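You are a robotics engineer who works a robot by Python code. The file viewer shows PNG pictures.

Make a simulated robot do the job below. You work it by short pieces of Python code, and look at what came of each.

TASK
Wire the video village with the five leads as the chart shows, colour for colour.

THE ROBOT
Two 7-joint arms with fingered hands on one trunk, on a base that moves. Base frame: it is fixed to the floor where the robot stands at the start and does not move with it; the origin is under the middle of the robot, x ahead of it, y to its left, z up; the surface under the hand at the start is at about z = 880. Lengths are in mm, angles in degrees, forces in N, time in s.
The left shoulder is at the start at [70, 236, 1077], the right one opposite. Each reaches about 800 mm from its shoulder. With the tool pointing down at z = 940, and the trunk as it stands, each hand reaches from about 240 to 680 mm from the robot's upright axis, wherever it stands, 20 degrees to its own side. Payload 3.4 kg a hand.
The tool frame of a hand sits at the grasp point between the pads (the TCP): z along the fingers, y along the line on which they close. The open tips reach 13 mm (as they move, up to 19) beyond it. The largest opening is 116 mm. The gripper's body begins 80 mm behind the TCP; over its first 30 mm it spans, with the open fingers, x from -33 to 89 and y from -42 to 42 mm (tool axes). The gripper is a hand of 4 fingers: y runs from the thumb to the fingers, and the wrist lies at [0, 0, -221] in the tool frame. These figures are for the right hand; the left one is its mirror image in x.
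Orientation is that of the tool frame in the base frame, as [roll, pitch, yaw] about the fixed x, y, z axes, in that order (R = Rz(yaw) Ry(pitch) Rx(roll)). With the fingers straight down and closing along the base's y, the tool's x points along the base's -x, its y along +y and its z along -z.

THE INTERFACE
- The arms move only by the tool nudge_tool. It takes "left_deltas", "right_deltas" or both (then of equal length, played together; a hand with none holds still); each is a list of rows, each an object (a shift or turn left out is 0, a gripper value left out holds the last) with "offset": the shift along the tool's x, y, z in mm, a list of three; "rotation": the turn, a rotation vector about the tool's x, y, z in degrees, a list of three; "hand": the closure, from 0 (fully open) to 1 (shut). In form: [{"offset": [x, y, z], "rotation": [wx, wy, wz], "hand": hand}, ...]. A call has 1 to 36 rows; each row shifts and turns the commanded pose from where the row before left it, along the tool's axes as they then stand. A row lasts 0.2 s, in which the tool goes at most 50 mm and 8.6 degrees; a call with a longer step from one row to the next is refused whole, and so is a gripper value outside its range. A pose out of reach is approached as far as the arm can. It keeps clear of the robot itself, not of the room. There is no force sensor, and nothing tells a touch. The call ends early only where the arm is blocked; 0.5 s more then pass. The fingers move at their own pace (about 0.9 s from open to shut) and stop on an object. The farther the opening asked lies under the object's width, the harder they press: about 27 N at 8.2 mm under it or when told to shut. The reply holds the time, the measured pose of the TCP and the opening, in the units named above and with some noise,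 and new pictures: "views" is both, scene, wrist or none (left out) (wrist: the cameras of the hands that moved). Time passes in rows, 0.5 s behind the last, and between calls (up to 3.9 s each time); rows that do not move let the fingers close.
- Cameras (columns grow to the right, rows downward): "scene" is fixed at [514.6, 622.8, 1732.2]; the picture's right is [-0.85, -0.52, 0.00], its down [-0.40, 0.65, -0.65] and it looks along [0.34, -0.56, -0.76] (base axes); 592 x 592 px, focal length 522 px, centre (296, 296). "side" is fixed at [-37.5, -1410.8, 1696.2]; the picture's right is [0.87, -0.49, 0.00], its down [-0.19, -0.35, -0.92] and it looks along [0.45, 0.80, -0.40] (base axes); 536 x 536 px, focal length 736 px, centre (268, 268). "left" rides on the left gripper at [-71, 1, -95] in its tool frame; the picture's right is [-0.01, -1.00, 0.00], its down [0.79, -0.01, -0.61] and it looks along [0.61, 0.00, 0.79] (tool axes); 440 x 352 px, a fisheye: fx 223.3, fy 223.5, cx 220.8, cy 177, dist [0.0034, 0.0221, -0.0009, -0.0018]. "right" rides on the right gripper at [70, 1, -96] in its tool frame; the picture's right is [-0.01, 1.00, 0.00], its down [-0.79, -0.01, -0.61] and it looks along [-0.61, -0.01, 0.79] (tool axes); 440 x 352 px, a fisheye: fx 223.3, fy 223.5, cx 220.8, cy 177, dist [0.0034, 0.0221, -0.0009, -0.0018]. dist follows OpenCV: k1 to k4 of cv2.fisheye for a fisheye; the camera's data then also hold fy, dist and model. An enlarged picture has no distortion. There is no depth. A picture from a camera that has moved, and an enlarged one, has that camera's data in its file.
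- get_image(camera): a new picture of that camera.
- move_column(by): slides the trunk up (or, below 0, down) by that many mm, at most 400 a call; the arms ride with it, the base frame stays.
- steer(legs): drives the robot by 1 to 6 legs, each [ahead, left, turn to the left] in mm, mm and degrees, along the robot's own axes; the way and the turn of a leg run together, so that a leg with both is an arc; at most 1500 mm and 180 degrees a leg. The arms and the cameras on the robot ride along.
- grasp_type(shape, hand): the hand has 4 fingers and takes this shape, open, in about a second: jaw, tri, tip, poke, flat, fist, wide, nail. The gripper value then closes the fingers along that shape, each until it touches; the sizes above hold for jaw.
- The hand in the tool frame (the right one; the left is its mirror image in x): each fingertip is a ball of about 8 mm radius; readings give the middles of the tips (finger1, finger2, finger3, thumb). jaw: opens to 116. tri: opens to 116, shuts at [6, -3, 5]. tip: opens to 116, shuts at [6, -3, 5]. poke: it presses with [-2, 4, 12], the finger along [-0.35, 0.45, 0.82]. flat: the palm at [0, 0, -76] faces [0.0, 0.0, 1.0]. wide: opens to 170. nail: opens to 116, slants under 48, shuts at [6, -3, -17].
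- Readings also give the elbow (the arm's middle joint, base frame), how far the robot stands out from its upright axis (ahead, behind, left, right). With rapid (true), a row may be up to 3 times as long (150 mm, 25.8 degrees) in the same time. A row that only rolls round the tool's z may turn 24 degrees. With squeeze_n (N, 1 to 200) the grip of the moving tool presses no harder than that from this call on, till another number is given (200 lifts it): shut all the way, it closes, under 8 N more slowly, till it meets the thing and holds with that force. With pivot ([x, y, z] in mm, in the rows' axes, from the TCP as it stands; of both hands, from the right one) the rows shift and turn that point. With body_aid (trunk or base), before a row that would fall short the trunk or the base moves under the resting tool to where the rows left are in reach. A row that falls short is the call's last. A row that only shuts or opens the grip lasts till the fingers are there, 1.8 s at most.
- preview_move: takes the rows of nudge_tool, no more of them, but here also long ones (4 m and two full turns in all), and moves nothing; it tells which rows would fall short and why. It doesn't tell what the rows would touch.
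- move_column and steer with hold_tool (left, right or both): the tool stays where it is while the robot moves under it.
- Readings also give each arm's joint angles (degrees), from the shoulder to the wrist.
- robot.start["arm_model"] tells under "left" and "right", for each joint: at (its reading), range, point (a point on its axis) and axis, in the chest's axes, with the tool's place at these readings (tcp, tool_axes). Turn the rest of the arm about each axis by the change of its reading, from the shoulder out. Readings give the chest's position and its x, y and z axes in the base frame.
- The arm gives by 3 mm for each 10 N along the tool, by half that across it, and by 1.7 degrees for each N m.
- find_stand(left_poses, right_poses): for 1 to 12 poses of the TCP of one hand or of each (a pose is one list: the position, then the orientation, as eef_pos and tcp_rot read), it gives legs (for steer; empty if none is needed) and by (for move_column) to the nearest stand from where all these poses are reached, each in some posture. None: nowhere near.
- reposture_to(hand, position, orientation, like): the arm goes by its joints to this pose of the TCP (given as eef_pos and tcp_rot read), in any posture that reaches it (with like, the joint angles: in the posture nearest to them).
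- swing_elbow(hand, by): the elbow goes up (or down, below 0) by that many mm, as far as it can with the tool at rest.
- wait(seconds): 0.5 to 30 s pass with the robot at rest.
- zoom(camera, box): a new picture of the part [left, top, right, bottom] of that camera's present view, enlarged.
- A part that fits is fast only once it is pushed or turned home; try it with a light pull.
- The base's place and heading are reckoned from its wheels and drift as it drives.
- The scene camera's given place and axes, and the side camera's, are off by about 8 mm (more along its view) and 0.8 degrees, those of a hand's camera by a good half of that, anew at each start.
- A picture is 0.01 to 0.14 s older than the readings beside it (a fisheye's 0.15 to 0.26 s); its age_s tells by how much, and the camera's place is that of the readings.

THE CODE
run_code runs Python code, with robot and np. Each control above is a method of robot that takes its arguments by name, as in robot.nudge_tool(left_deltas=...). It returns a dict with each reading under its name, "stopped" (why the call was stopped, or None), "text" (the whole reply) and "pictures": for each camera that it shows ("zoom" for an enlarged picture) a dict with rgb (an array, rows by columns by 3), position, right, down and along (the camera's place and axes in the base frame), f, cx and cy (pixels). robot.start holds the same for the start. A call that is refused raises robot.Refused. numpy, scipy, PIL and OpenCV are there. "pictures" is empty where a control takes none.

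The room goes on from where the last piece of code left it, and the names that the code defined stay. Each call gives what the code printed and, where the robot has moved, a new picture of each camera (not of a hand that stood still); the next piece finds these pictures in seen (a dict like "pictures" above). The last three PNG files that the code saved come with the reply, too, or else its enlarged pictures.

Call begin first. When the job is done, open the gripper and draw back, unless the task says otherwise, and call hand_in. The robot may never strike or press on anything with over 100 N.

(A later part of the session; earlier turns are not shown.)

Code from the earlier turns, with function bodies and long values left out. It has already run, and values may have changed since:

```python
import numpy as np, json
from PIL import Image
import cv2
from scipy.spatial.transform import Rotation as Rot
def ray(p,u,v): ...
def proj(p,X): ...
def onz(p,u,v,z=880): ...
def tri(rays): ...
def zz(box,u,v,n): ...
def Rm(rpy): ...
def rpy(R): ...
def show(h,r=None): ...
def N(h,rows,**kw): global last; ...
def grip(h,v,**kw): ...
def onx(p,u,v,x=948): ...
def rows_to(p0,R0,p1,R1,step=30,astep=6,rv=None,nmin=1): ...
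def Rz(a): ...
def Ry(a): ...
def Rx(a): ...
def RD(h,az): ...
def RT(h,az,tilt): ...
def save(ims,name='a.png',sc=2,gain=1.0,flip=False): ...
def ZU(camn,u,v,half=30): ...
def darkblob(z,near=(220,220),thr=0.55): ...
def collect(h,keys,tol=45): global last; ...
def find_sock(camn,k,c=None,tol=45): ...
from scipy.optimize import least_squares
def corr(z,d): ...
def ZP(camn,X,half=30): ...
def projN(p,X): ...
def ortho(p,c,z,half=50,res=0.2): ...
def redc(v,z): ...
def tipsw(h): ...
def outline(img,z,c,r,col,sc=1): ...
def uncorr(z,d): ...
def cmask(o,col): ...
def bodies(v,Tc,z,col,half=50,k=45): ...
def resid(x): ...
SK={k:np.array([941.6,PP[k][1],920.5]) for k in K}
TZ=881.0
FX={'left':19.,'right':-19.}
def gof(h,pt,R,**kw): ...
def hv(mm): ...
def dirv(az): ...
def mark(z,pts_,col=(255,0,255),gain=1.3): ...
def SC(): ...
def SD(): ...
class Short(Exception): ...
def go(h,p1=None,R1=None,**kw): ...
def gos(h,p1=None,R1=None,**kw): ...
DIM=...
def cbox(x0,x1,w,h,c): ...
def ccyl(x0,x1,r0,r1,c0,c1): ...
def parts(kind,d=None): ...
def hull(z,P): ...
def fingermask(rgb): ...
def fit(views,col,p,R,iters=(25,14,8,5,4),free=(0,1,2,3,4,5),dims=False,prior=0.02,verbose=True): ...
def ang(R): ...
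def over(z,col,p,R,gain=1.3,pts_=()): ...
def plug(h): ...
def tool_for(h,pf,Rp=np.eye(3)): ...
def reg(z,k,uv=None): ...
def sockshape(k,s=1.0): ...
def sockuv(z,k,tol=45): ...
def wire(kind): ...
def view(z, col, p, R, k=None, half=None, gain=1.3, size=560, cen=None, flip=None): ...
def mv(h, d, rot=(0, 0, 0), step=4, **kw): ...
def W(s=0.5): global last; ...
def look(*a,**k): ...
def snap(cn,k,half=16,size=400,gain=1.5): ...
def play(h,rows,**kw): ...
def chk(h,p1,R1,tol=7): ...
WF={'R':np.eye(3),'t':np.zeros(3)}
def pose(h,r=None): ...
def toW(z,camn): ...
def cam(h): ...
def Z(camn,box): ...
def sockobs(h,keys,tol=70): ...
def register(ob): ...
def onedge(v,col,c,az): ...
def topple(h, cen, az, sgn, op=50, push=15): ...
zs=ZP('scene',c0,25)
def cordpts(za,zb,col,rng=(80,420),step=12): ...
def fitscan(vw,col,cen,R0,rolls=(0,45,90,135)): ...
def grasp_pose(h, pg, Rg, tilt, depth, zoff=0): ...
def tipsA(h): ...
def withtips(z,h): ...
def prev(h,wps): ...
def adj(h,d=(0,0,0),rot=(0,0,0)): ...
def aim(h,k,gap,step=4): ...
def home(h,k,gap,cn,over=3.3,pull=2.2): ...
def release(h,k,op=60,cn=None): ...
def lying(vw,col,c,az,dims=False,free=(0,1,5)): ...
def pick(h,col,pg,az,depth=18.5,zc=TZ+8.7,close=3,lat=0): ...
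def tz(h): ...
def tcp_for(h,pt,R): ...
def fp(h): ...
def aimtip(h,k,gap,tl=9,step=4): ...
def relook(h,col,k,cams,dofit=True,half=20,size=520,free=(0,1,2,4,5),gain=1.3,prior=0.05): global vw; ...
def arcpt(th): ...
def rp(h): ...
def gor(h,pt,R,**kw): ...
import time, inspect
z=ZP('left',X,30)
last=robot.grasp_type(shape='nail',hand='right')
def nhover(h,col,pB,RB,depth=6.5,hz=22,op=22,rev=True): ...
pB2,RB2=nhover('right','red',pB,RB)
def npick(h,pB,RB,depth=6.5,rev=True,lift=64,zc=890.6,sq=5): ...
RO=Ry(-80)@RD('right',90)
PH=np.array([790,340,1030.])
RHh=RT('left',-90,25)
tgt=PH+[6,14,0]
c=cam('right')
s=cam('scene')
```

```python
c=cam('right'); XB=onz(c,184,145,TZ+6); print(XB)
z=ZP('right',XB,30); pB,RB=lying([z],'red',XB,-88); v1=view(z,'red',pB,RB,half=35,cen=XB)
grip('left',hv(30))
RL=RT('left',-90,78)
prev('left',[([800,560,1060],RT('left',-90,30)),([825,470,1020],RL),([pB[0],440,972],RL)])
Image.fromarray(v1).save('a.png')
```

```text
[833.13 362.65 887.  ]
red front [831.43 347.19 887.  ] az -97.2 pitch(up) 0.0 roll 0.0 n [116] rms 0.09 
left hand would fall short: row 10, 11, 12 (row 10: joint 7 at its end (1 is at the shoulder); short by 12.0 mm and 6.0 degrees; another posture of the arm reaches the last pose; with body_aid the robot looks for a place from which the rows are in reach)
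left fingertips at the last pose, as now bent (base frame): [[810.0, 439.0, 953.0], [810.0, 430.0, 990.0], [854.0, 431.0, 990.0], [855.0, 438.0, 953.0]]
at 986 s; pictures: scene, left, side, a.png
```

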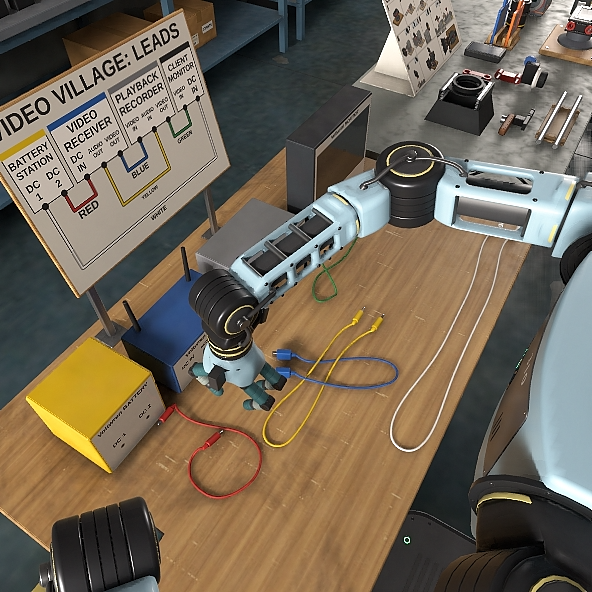

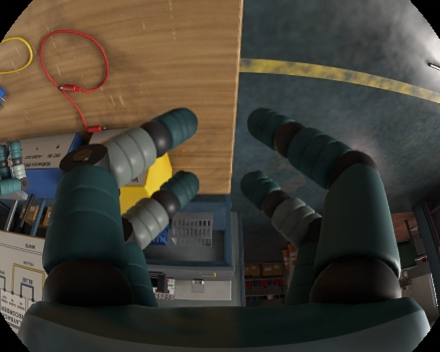

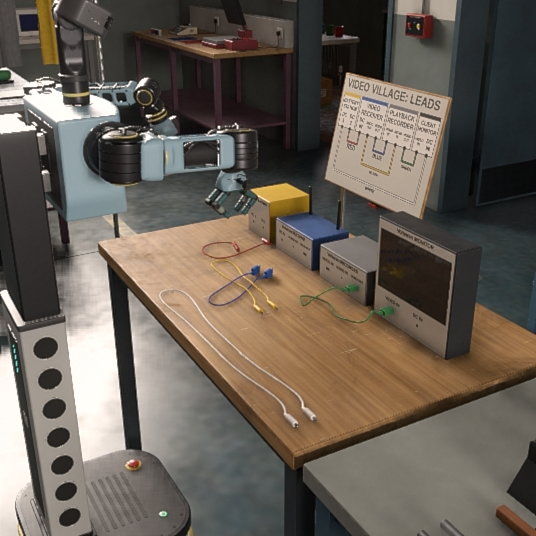

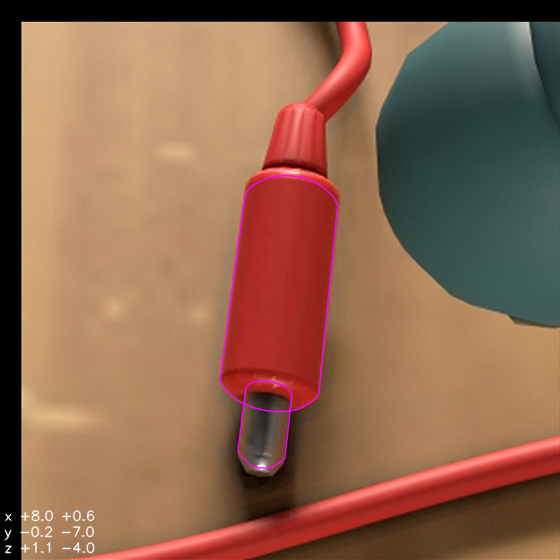

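```python
RL=RT('left',-65,76)
r=prev('left',[([800,560,1060],RT('left',-65,30)),([835,480,1020],RL),([855,450,975],RL)])
if 'every row' in r['text']:
    go('left',[800,560,1060],RT('left',-65,30)); go('left',[835,480,1020],RL); go('left',[855,450,975],RL,step=12); show('left')
    pB2,RB2=nhover('right','red',pB,RB,depth=11,hz=12)
    zl=ZP('left',pB2-10*RB2[:,0]+[0,0,10],37); print(zl['position'])
    Image.fromarray(view(zl,'red',pB2,RB2,half=30,cen=pB2-10*RB2[:,0]+[0,0,10],size=900)).save('b.png')
```

```text
left hand would fall short: row 10 (row 10: joint 7 at its end (1 is at the shoulder); short by 17.0 mm and 0.0 degrees; another posture of the arm reaches the last pose; with body_aid the robot looks for a place from which the rows are in reach)
left fingertips at the last pose, as now bent (base frame): [[836.0, 440.0, 956.0], [840.0, 431.0, 993.0], [879.0, 450.0, 993.0], [877.0, 458.0, 956.0]]
at 986 s; pictures: scene, side
```

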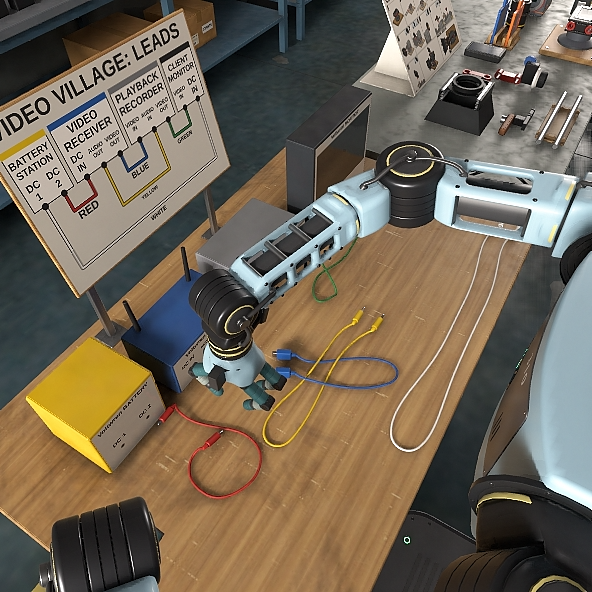

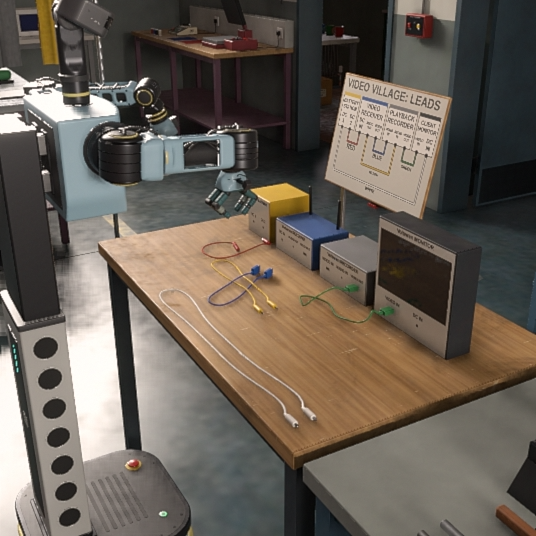

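```python
AM=robot.start['arm_model']; print(AM['left']); 
print([k for k in last.keys()])
```

```text
{'at': [151.43, 20.45, -139.37, 48.16, -37.11, 115.09, -75.79], 'range': [[-66.0, 170.0], [-23.0, 147.0], [-147.0, 147.0], [2.0, 144.0], [-164.0, 164.0], [-115.0, 115.0], [-172.0, 172.0]], 'point': [[66.8, 169.0, 0.3], [66.8, 235.9, 0.3], [103.4, 264.6, 68.0], [210.9, 314.0, 221.1], [290.6, 311.6, 283.6], [471.2, 265.9, 372.3], [471.6, 265.9, 317.3]], 'axis': [[0.0, -1.0, -0.0001], [-0.8797, -0.0001, 0.4756], [-0.4456, -0.3493, -0.8242], [0.4467, 0.7112, -0.5429], [-0.8752, 0.2215, -0.43], [0.2442, 0.9697, 0.0023], [-0.007, -0.0006, 1.0]], 'slides': [False, False, False, False, False, False, False], 'tcp': [472.8, 266.0, 150.9], 'tool_axes': [[-1.0, -0.0013, -0.007], [-0.0013, 1.0, 0.0006], [0.007, 0.0006, -1.0]]}
['stopped', 'text', 'time_s', 'left_eef_pos', 'left_tcp_rot', 'left_opening', 'left_shape', 'left_fingertips', 'left_joint angles', 'left_elbow', 'right_eef_pos', 'right_tcp_rot', 'right_opening', 'right_shape', 'right_fingertips', 'right_joint angles', 'right_elbow', "left joints allow a turn about the tool's z of", 'trunk travel left (down, up)', 'robot x, y, heading', 'stands out', 'chest position', 'chest axes', 'pictures']
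at 986 s; pictures: none, as the robot has not moved
```

```python
def FK(h,q):
    m=AM[h]; R=np.eye(3); t=np.zeros(3); pts=[]
    for j in range(7):
        a=np.array(m['axis'][j]);a=a/np.linalg.norm(a); c=np.array(m['point'][j]); pts.append(R@c+t)
        Rj=Rot.from_rotvec(a*np.radians(q[j]-m['at'][j])).as_matrix()
        t=R@(c-Rj@c)+t; R=R@Rj
    C=WF['R']@np.array(last['chest axes']).T; c0=WF['R']@np.array(last['chest position'])+WF['t']
    return C@(R@np.array(m['tcp'])+t)+c0, C@R@np.array(m['tool_axes']).T, [C@p+c0 for p in pts]
for h in('left','right'):
    p,R,pts=FK(h,last[h+'_joint angles']); p0,R0=pose(h); print(p-p0,Rot.from_matrix(R.T@R0).as_rotvec(degrees=True),pts[1],pts[3],pts[5],AM[h]['range'])
def IK(h,p,R,q0=None,dz=0,w=0.02):
    rg=np.array(AM[h]['range']); q0=np.array(last[h+'_joint angles'] if q0 is None else q0,float); q0=np.clip(q0,rg[:,0]+1,rg[:,1]-1)
    mid=rg.mean(1); hw=(rg[:,1]-rg[:,0])/2
    def f(q):
        p1,R1,_=FK(h,q); return np.r_[p1+[0,0,dz]-p,4*Rot.from_matrix(R.T@R1).as_rotvec(degrees=True),w*(q-q0),2*((q-mid)/hw)**5]
    s=least_squares(f,q0,bounds=(rg[:,0],rg[:,1]),max_nfev=60); q=s.x
    return q,np.linalg.norm(f(q)[:6]),np.min(np.minimum(q-rg[:,0],rg[:,1]-q))
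def branches(h,p,R,dz=0):
    out=[]
    sg=1 if h=='left' else 1
    q=np.array(last[h+'_joint angles'])
    for q5,q6 in((-80,60),(80,-60),(80,60),(-80,-60)):
        for q7 in(-110,0,110):
            s,e,m=IK(h,np.array(p,float),R,[70,30,-90,90,q5,q6,q7],dz=dz,w=0.005)
            if e<2 and not any(np.abs(s-o[0]).max()<35 for o in out): out.append((s,e,m))
    for s,e,m in out: print(h,np.round(s),'margin %.0f'%m,'elbow',np.round(FK(h,s)[2][3]))
    return out
t=time.time(); o=branches('left',[840,445,975],RT('left',-85,76)); print(time.time()-t)
o=branches('left',tcp_for('left',SK['rxDC']-[20,0,0],RT('left',0,20)),RT('left',0,20))
o=branches('left',tcp_for('left',SK['DC1']-[20,0,0],RT('left',0,20)),RT('left',0,20))
```

```text
[-3.87  0.27  0.97] [-0.01 -0.12 -0.13] [ 402.48  481.93 1295.14] [ 416.64  756.54 1291.84] [ 677.79  600.33 1310.04] [[-66.0, 170.0], [-23.0, 147.0], [-147.0, 147.0], [2.0, 144.0], [-164.0, 164.0], [-115.0, 115.0], [-172.0, 172.0]]
[-3.32 -0.93  1.62] [-0.19 -0.    0.  ] [ 404.72    9.84 1295.94] [ 677.61   35.13 1273.49] [ 797.35  311.45 1226.22] [[-66.0, 170.0], [-23.0, 147.0], [-147.0, 147.0], [2.0, 144.0], [-164.0, 164.0], [-115.0, 115.0], [-172.0, 172.0]]
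left [ 50.  51. -77.  61. -19.  70. -25.] margin 45 elbow [ 555.  677. 1176.]
left [ 36.  46. -50.  61. 141. -75. 164.] margin 8 elbow [ 538.  665. 1141.]
left [  81.   45. -136.   61. -155.  -71.  134.] margin 9 elbow [ 605.  660. 1244.]
0.725217342376709
left [  62.   14.  -81.   73. -134.   74.  151.] margin 21 elbow [ 644.  523. 1171.]
left [ 66.  15. -86.  73.  50. -71. -26.] margin 38 elbow [ 651.  524. 1185.]
left [ 27. -19. -14.  73. 163.  85. 109.] margin 1 elbow [ 543.  386. 1080.]
left [  60.   42.  -79.   87. -127.   66.  139.] margin 33 elbow [ 597.  645. 1189.]
left [ 61.  42. -80.  87.  54. -66. -40.] margin 49 elbow [ 598.  646. 1193.]
left [ 23. -17.  11.  87. 163.  87.  79.] margin 1 elbow [ 532.  408. 1064.]
left [ 31.  26. -34.  87.  28. -83. -61.] margin 32 elbow [ 554.  587. 1091.]
at 986 s; pictures: none, as the robot has not moved
```

```python
def repo(h,p,R,q=None):
    global last
    p0=WF['R'].T@(np.array(p,float)-WF['t']); R0=WF['R'].T@R
    kw={} if q is None else {'like':[float(x) for x in q]}
    last=robot.reposture_to(hand=h,position=p0.tolist(),orientation=Rot.from_matrix(R0).as_euler('xyz',degrees=True).tolist(),**kw); show(h)
go('left',[740,680,1170],RT('left',-30,20))
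RL=RT('left',-85,76)
q,e,m=IK('left',np.array([780,620,1170.]),RT('left',-70,60),[50,51,-77,61,-19,70,-25]); print(q,e,m)
repo('left',[780,620,1170],RT('left',-70,60),q)
go('left',[835,480,1020],RL); go('left',[845,445,975],RL,step=12); show('left')
pB2,RB2=nhover('right','red',pB,RB,depth=11,hz=12)
zl=ZP('left',pB2-10*RB2[:,0]+[0,0,10],37); print(zl['position'])
Image.fromarray(view(zl,'red',pB2,RB2,half=30,cen=pB2-10*RB2[:,0]+[0,0,10],size=900)).save('b.png')
```

```text
[ 60.    93.92 -64.22  91.03 -28.34  73.01   5.08] 0.010181133023376879 41.98601864816075
left [780.0, 618.4, 1168.5] [179.8, -60.2, -69.7] op 29.3 J [87.8, 94.3, -91.5, 91.9, -30.2, 73.0, 5.5] elb [412.4, 757.8, 1299.0] stop None
left [845.6, 444.2, 974.0] [179.1, -75.9, -84.2] op 29.3 J [61.4, 50.4, -97.6, 59.3, -4.6, 69.6, -32.2] elb [571.8, 674.4, 1204.0] stop None
red front [833.25 345.87 887.  ] az -96.7 pitch(up) 0.0 roll 0.0 n [116] rms 0.09 
shift [ 1.82 -1.31  0.  ] fp [833.6  357.51 903.57] [[18.6, 18.9, -18.2], [-18.5, 19.5, -18.0], [-19.4, -18.9, -17.0], [18.1, -19.0, -17.1]]
right [832.2, 338.2, 885.8] [-179.9, -0.1, -97.2] op 22.6 J [70.9, -17.7, -104.2, 34.3, -94.2, 70.3, 62.4] elb [642.3, 119.2, 1211.2] stop None
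[832.03 549.94 939.01]
at 1001 s; pictures: scene, right, left, side, a.png, b.png
```

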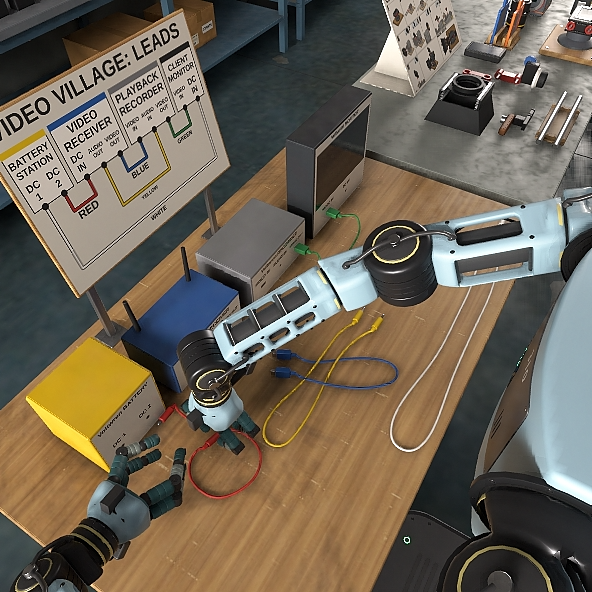

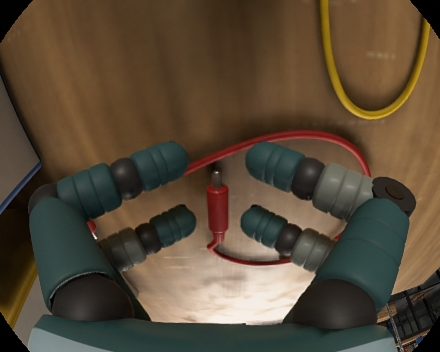

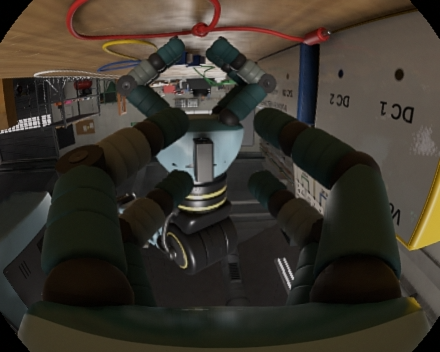

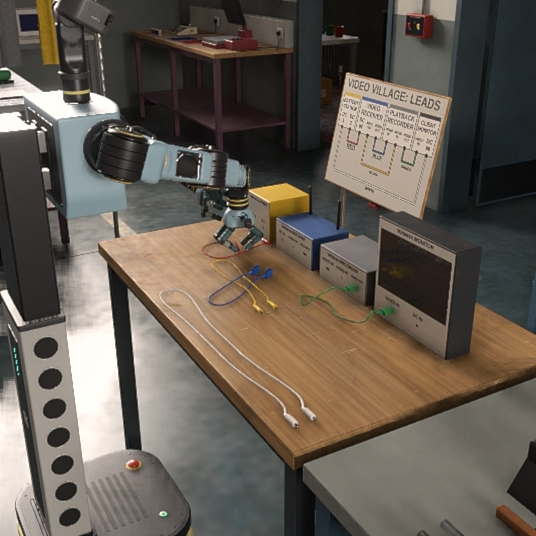

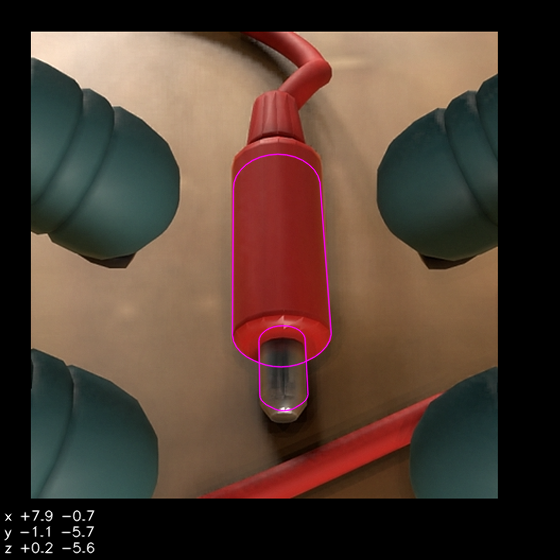

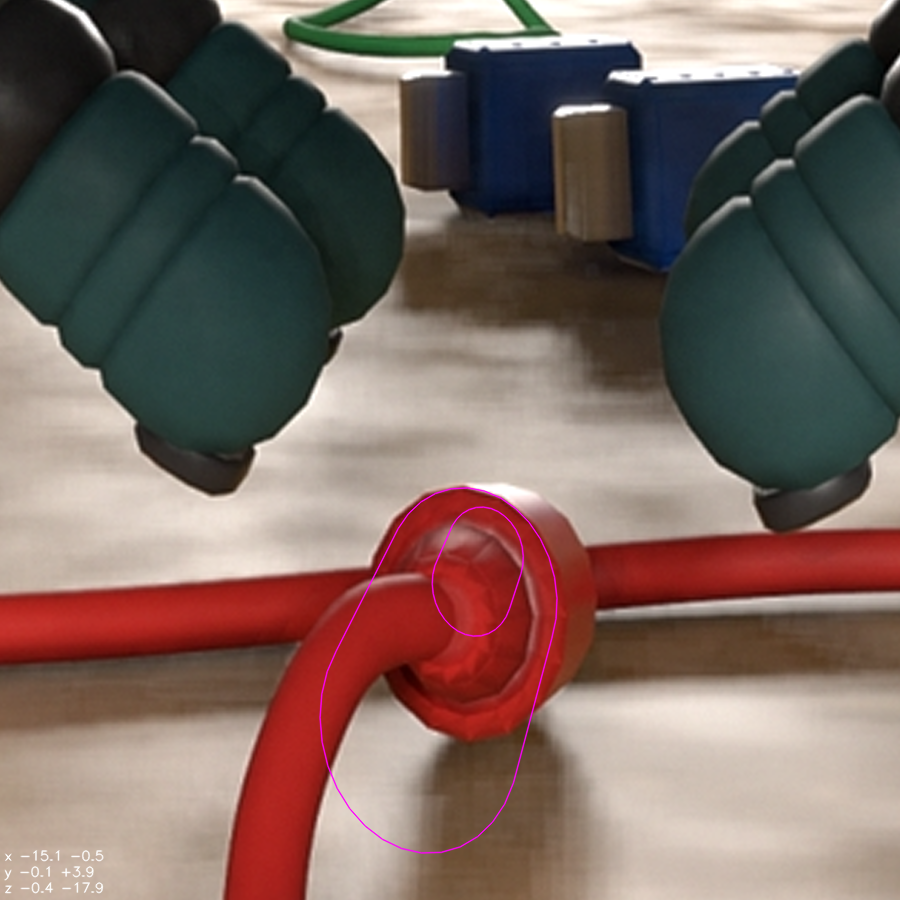

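```python
cen=pB2-14*RB2[:,0]+[0,0,3]
vw=[ZP('right',cen,50),ZP('left',cen,30),ZP('side',cen,22)]
R0=RB2@Ry(11); p0=pB2.copy()
pB3,RB3=fit(vw[:2],'red',p0,R0,iters=(25,14,8,5,4),free=(0,1,2,4,5))
print('axis z at 20:',(pB3-20*RB3[:,0])[2]-TZ)
Image.fromarray(np.hstack([view(v,'red',pB3,RB3,half=28,cen=cen,size=560) for v in vw])).save('a.png')
Rr=RT('right',-97,5)
o=branches('right',tcp_for('right',cen,Rr),Rr); o=branches('right',tcp_for('right',SK['rxDC']-[20,0,0],RT('right',0,15)),RT('right',0,15))
```

```text
red front [833.24 345.66 886.72] az -96.3 pitch(up) -7.7 roll 0.1 n [128  28] rms 0.19 
axis z at 20: 8.37955522572679
right [  67.   -5.  -90.   45. -121.   67.  147.] margin 18 elbow [ 654.   65. 1196.]
right [ 66.  -5. -88.  45.  57. -68. -33.] margin 18 elbow [ 653.   65. 1193.]
at 1001 s; pictures: a.png
```

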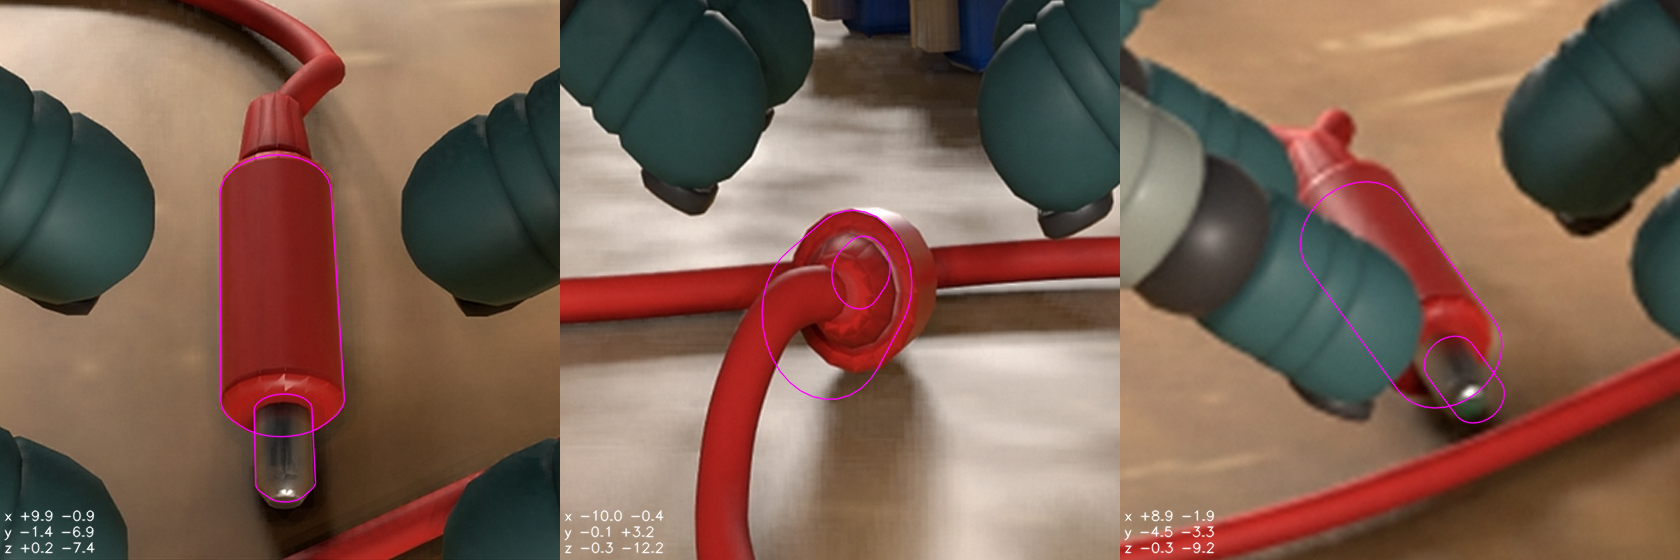

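```python
RB3=Rz(-96.3)@Ry(12.5); pB3=np.array([833.2,345.5,TZ+5.8])
p,R=pose('right'); go('right',p+[0,0,40],None,step=12); go('right',[810,250,1030],RT('right',83,20))
last=robot.grasp_type(shape='jaw',hand='right'); grip('right',hv(30))
RO=RT('right',83,76)
r=prev('right',[([815,230,1020],RO),([822,250,975],RO)])
go('right',[815,230,1020],RO); go('right',[822,250,975],RO,step=12); show('right')
RH=RT('left',-96.3,5); pt=pB3-20*RB3[:,0]
go('left',[835,440,1010],RT('left',-90,50))
r=prev('left',[(tcp_for('left',pt+[0,10,70],RH),RH),(tcp_for('left',pt,RH),RH)])
gof('left',pt+[0,10,70],RH); gof('left',pt+[0,0,22],RH,step=10); show('left'); W(0.7)
cen=pB3-14*RB3[:,0]
vw=[ZP('left',cen,50),ZP('right',cen+[0,0,10],37)]
pB4,RB4=fit(vw,'red',pB3,RB3,iters=(25,14,8,5,4),free=(0,1,2,4,5))
print('axis z at 20:',(pB4-20*RB4[:,0])[2]-TZ, fp('left'))
Image.fromarray(np.hstack([view(v,'red',pB4,RB4,half=32,cen=cen+[0,0,8],size=760) for v in vw])).save('a.png')
```

```text
every row is in reach
right fingertips at the last pose, as now bent (base frame): [[800.0, 252.0, 956.0], [801.0, 262.0, 993.0], [847.0, 256.0, 993.0], [846.0, 247.0, 956.0]]
right [821.0, 248.8, 974.1] [179.4, 76.2, -97.7] op 29.5 J [35.8, 36.9, -61.9, 82.4, -45.3, 41.6, -5.3] elb [554.8, -136.1, 1121.0] stop None
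every row is in reach
left fingertips at the last pose, as now bent (base frame): [[816.0, 405.0, 886.0], [812.0, 367.0, 890.0], [857.0, 362.0, 889.0], [862.0, 400.0, 886.0]]
left [837.5, 383.2, 914.2] [179.9, -5.0, -96.3] op 29.3 J [94.9, 27.4, -126.8, 84.0, -76.4, 53.0, 43.2] elb [657.5, 586.9, 1304.6] stop None
red front [832.33 346.41 885.8 ] az -95.0 pitch(up) -12.5 roll 0.3 n [101  54] rms 0.31 
axis z at 20: 9.126940822294728 [834.62 364.63 911.57]
at 1018 s; pictures: scene, right, left, side, a.png
```

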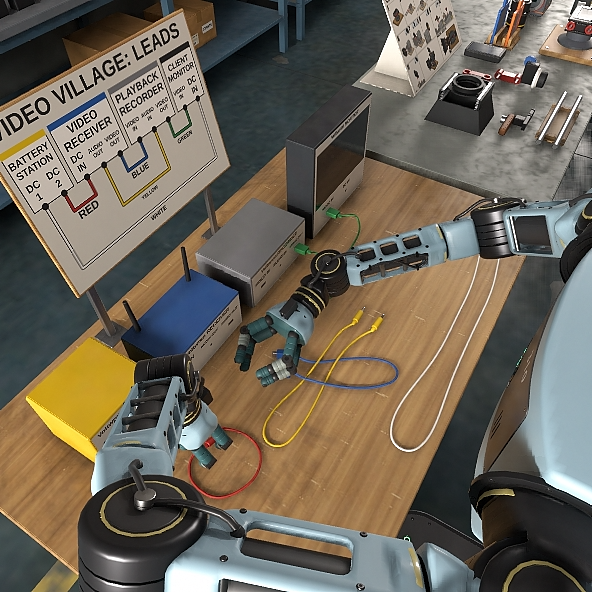

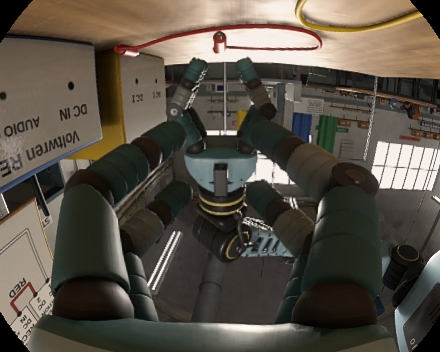

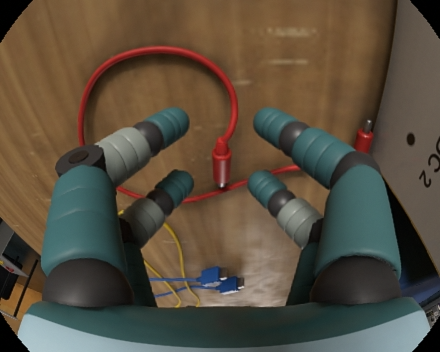

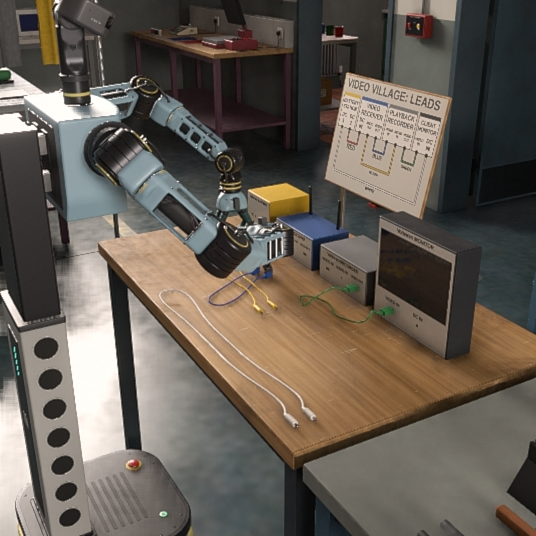

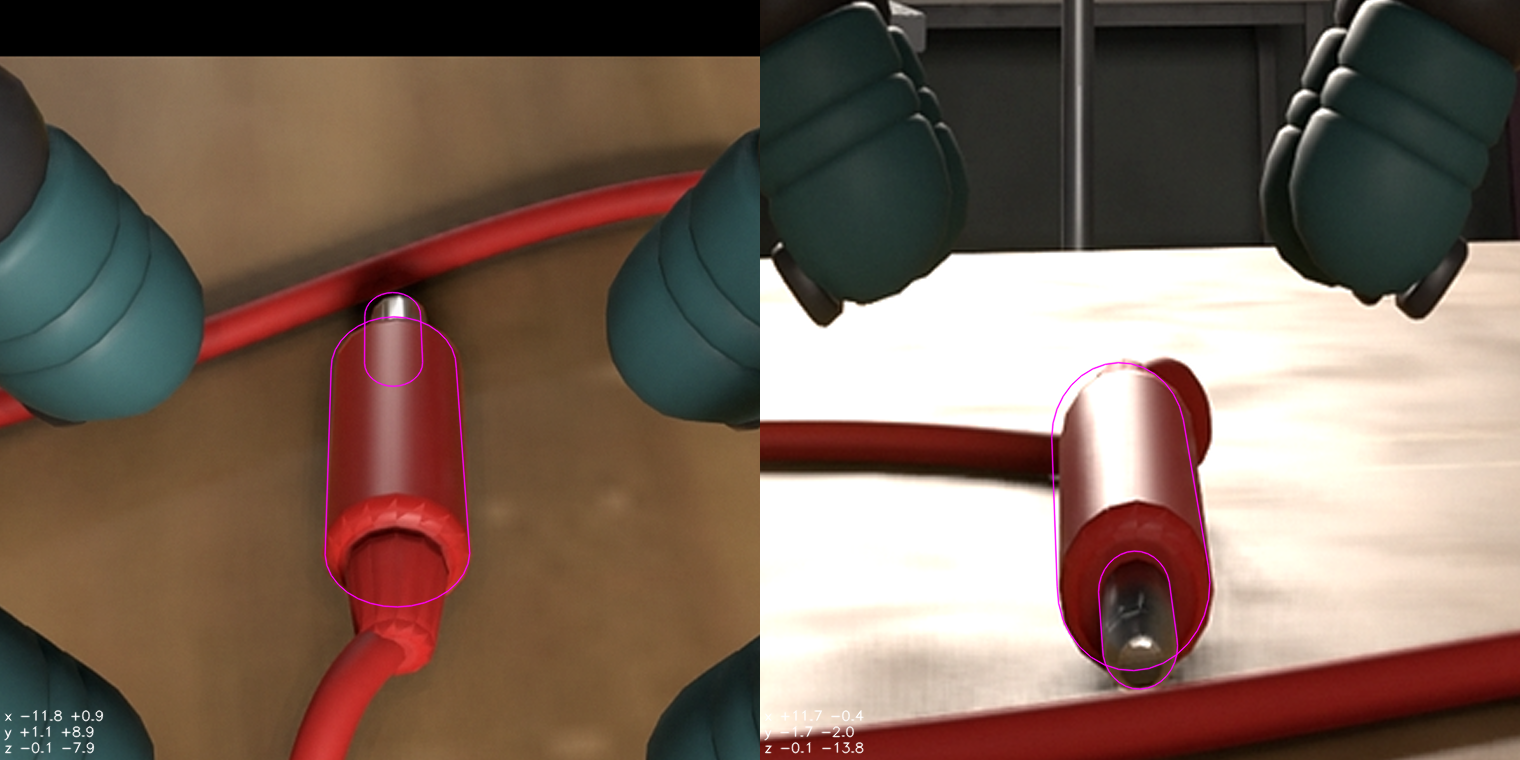

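```python
def tips(h):
    p,R=pose(h); return p+np.array(last[h+'_fingertips'])@R.T
def fpair(h):
    T=np.array(last[h+'_fingertips']); i=np.nonzero(T[:,0]*FX[h]>0)[0]; return tips(h)[i]
def view2(z,col,p,R,h,depth=20,half=26,cen=None,size=700,gain=1.3,flip=None,balls=None):
    cen=p-depth*R[:,0] if cen is None else cen
    if flip is None: flip=z['down'][2]>0
    im=view(z,col,p,R,half=half,cen=cen,size=size,gain=gain,flip=flip).copy()
    c=proj(z,cen); hp=half*z['f']/((cen-z['position'])@z['along']); s=size/(2*hp)
    def P(X):
        u=(proj(z,X)-c+hp)*s
        return size-u if flip else u
    B=fpair(h) if balls is None else balls
    for b in B:
        r=8*z['f']*s/((b-z['position'])@z['along']); u=P(b)
        cv2.circle(im,tuple(np.round(u*16).astype(int)),int(r*16),(255,255,0),1,cv2.LINE_AA,4); cv2.circle(im,tuple(np.round(u*16).astype(int)),32,(255,255,0),-1,cv2.LINE_AA,4)
    cv2.line(im,tuple(np.round(P(B[0])*16).astype(int)),tuple(np.round(P(B[1])*16).astype(int)),(255,255,0),1,cv2.LINE_AA,4)
    if col: cv2.circle(im,tuple(np.round(P(p-depth*R[:,0])*16).astype(int)),48,(0,255,0),-1,cv2.LINE_AA,4)
    return im
def gview(h,col,p,R,cams,depth=20,dofit=True,half=26,size=700,free=(0,1,2,4,5),iters=(14,8,5,4),gain=1.3):
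    global vw
    W(0.7); cen=p-14*R[:,0]
    vw=[ZP(cn,cen,{'scene':25,'side':22}.get(cn,52 if cn==h else 34)) for cn in cams]
    if dofit: p,R=fit(vw,col,p,R,iters=iters,free=free,prior=0.05)
    m=fpair(h).mean(0); ph,Rh=pose(h); d=m-p; a=R[:,0]; n=np.cross(a,Rh[:,1]); n*=np.sign(n@Rh[:,2])/np.linalg.norm(n)
    print('pinch depth %.1f lateral %.1f beyond axis %.1f'%(-d@a,(d-(d@a)*a)@Rh[:,1],d@n),'rel tilt %.1f yaw %.1f'%(np.degrees(np.arcsin(a@Rh[:,2])),np.degrees(np.arcsin(a@Rh[:,1]))),last[h+'_fingertips'])
    Image.fromarray(np.hstack([view2(v,col,p,R,h,depth,half,size=size,gain=gain) for v in vw])).save('a.png')
    return p,R
RH=RT('left',-95.5,0); pt=pB4-20*RB4[:,0]
grip('left',hv(24)); gof('left',pt+[0,0,12],RH,step=6,astep=3)
e=pt+[0,0,12]-fp('left'); p,R=pose('left'); go('left',p+e-[0,0,11],None,step=4)
pB5,RB5=gview('left','red',pB4,RB4,['left','right'])
```

```text
red front [831.47 347.01 886.96] az -95.8 pitch(up) -12.3 roll 0.2 n [109  18] rms 0.26 
pinch depth 19.7 lateral -1.1 beyond axis -1.0 rel tilt 12.3 yaw 0.0 [[-19.1, 19.3, 4.2], [18.8, 19.1, 3.3], [19.5, -19.7, 5.0], [-19.5, -19.6, 5.3]]
at 1022 s; pictures: scene, left, side, a.png
```

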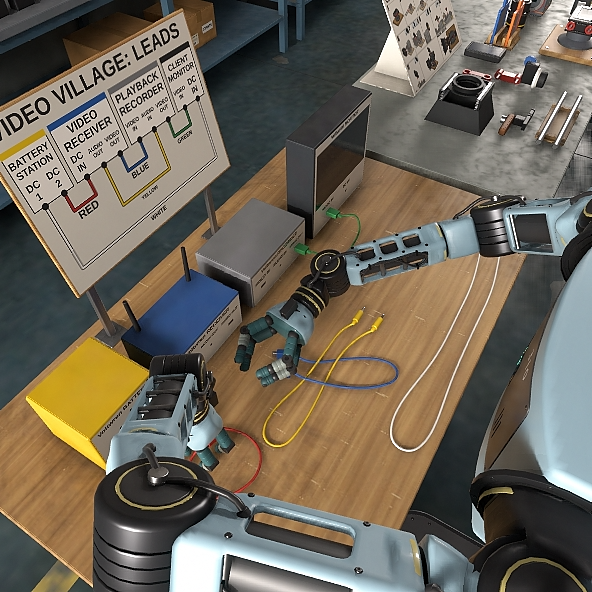

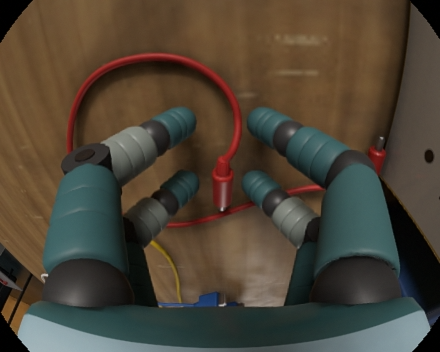

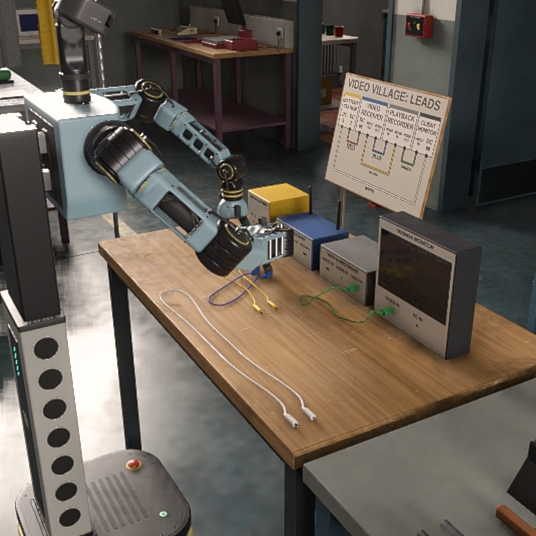

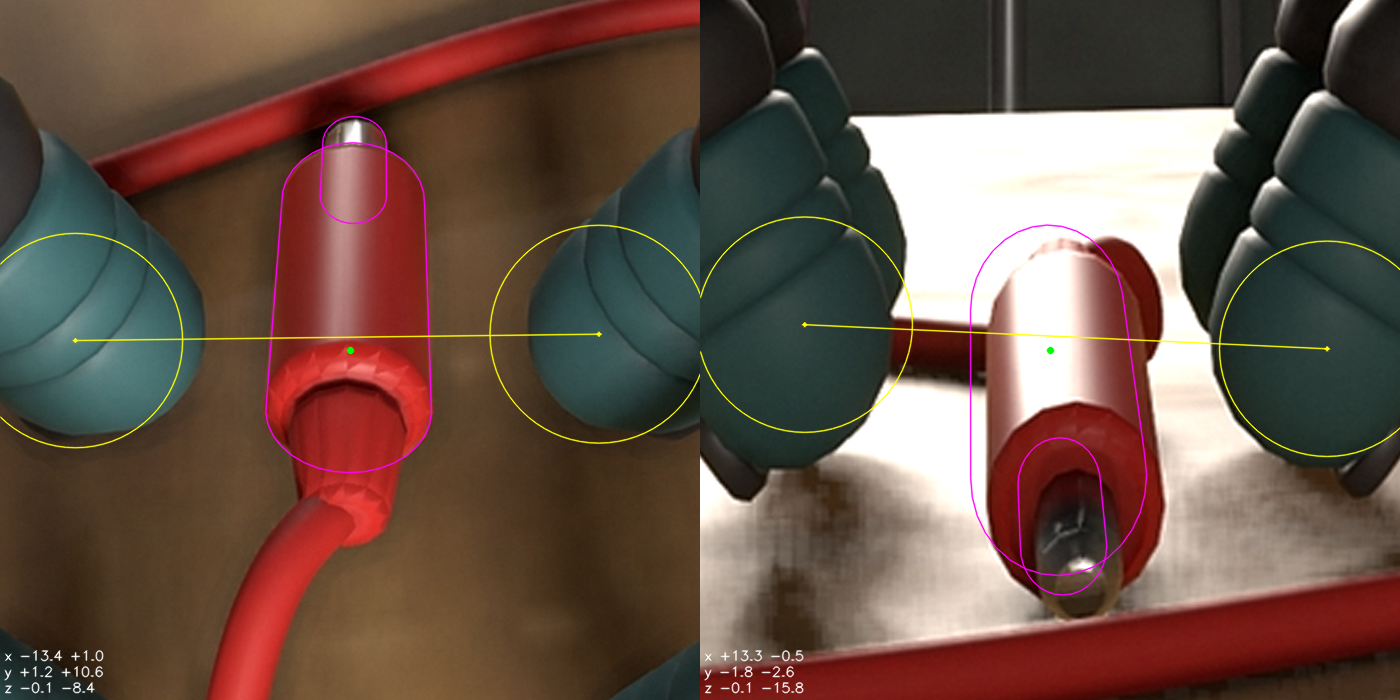

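```python
def oview(cn,cen,half=22,size=640,gain=1.3,box=30):
    z=ZP(cn,cen,box); return view(z,None,cen,np.eye(3),half=half,cen=cen,size=size,gain=gain)
cen=pB4-20*RB4[:,0]
a=oview('right',cen,half=26); print(fp('left'))
mv('left',[0,0,-2.2],step=1.2); W(0.7); b=oview('right',cen,half=26); print(fp('left'),last['left_fingertips'])
Image.fromarray(np.hstack([a,b])).save('a.png')
```

```text
[834.23 366.03 891.8 ]
moved left [-0.   0.1 -1.6] asked [ 0.   0.  -2.2] rot [179.7, 0.0, -95.7] op 22.7
[834.23 366.33 890.2 ] [[-19.1, 19.3, 4.2], [18.8, 19.1, 3.3], [19.5, -19.7, 5.0], [-19.5, -19.6, 5.3]]
at 1024 s; pictures: scene, side, a.png
```

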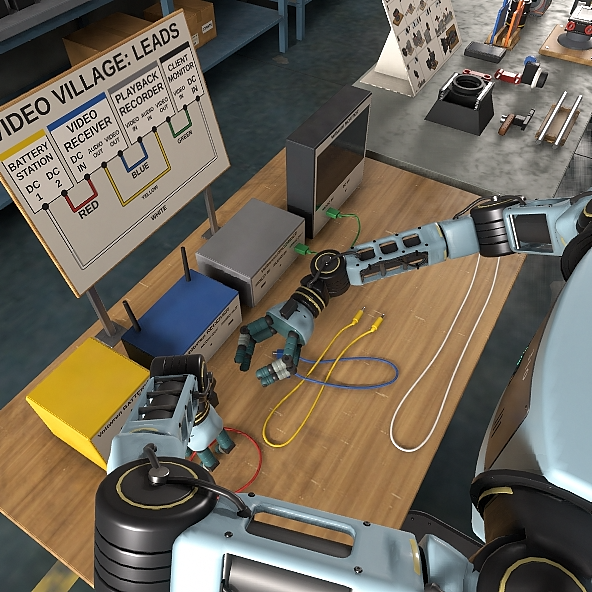

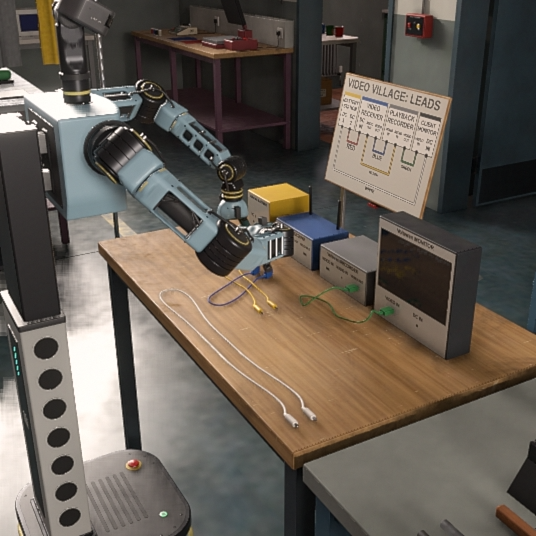

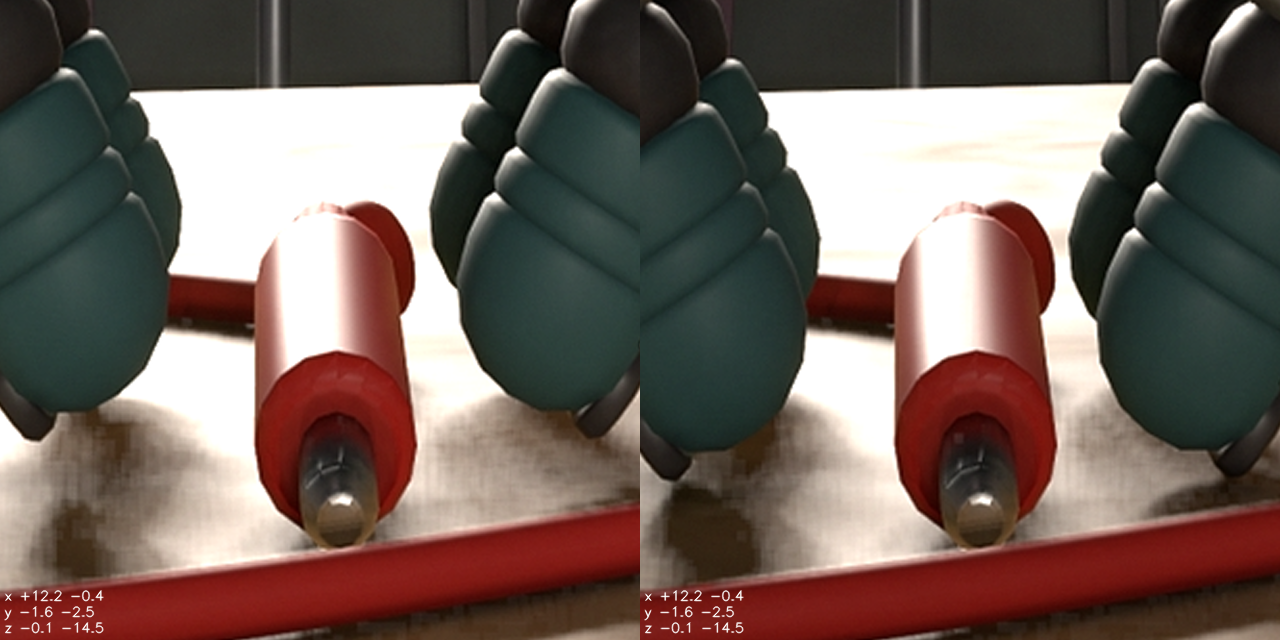

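```python
grip('left',1,squeeze_n=8); W(0.7); a=oview('right',cen,half=26,size=450); print(last['left_fingertips'])
mv('left',[0,0,12],step=4); W(0.7); c2=cen+[0,0,12]; b=oview('right',c2,half=26,size=450); l1=ZP('left',c2,50)
N('left',[{'offset':[0,0,0]}]*2,squeeze_n=18); W(0.7); c=oview('right',c2,half=26,size=450); print(last['left_fingertips'])
W(5); d=oview('right',c2,half=26,size=450); l2=ZP('left',c2,50); print(last['left_fingertips'])
Image.fromarray(np.hstack([a,b,c,d])).save('a.png'); save([l1,l2],'b.png',1.3,flip=True)
```

```text
[[-18.8, 10.1, 6.7], [18.8, 13.1, 4.3], [19.0, -10.0, 4.9], [-19.5, -6.2, 5.6]]
moved left [-0.1  0.4  9.1] asked [ 0.  0. 12.] rot [179.7, 0.0, -95.7] op 0.1
[[-18.4, 8.7, 6.2], [18.1, 12.3, 4.9], [19.1, -8.6, 5.4], [-18.1, -5.1, 5.7]]
[[-18.4, 8.7, 6.2], [18.1, 12.3, 4.9], [19.1, -8.6, 5.4], [-18.1, -5.1, 5.7]]
at 1034 s; pictures: scene, left, side, a.png, b.png
```

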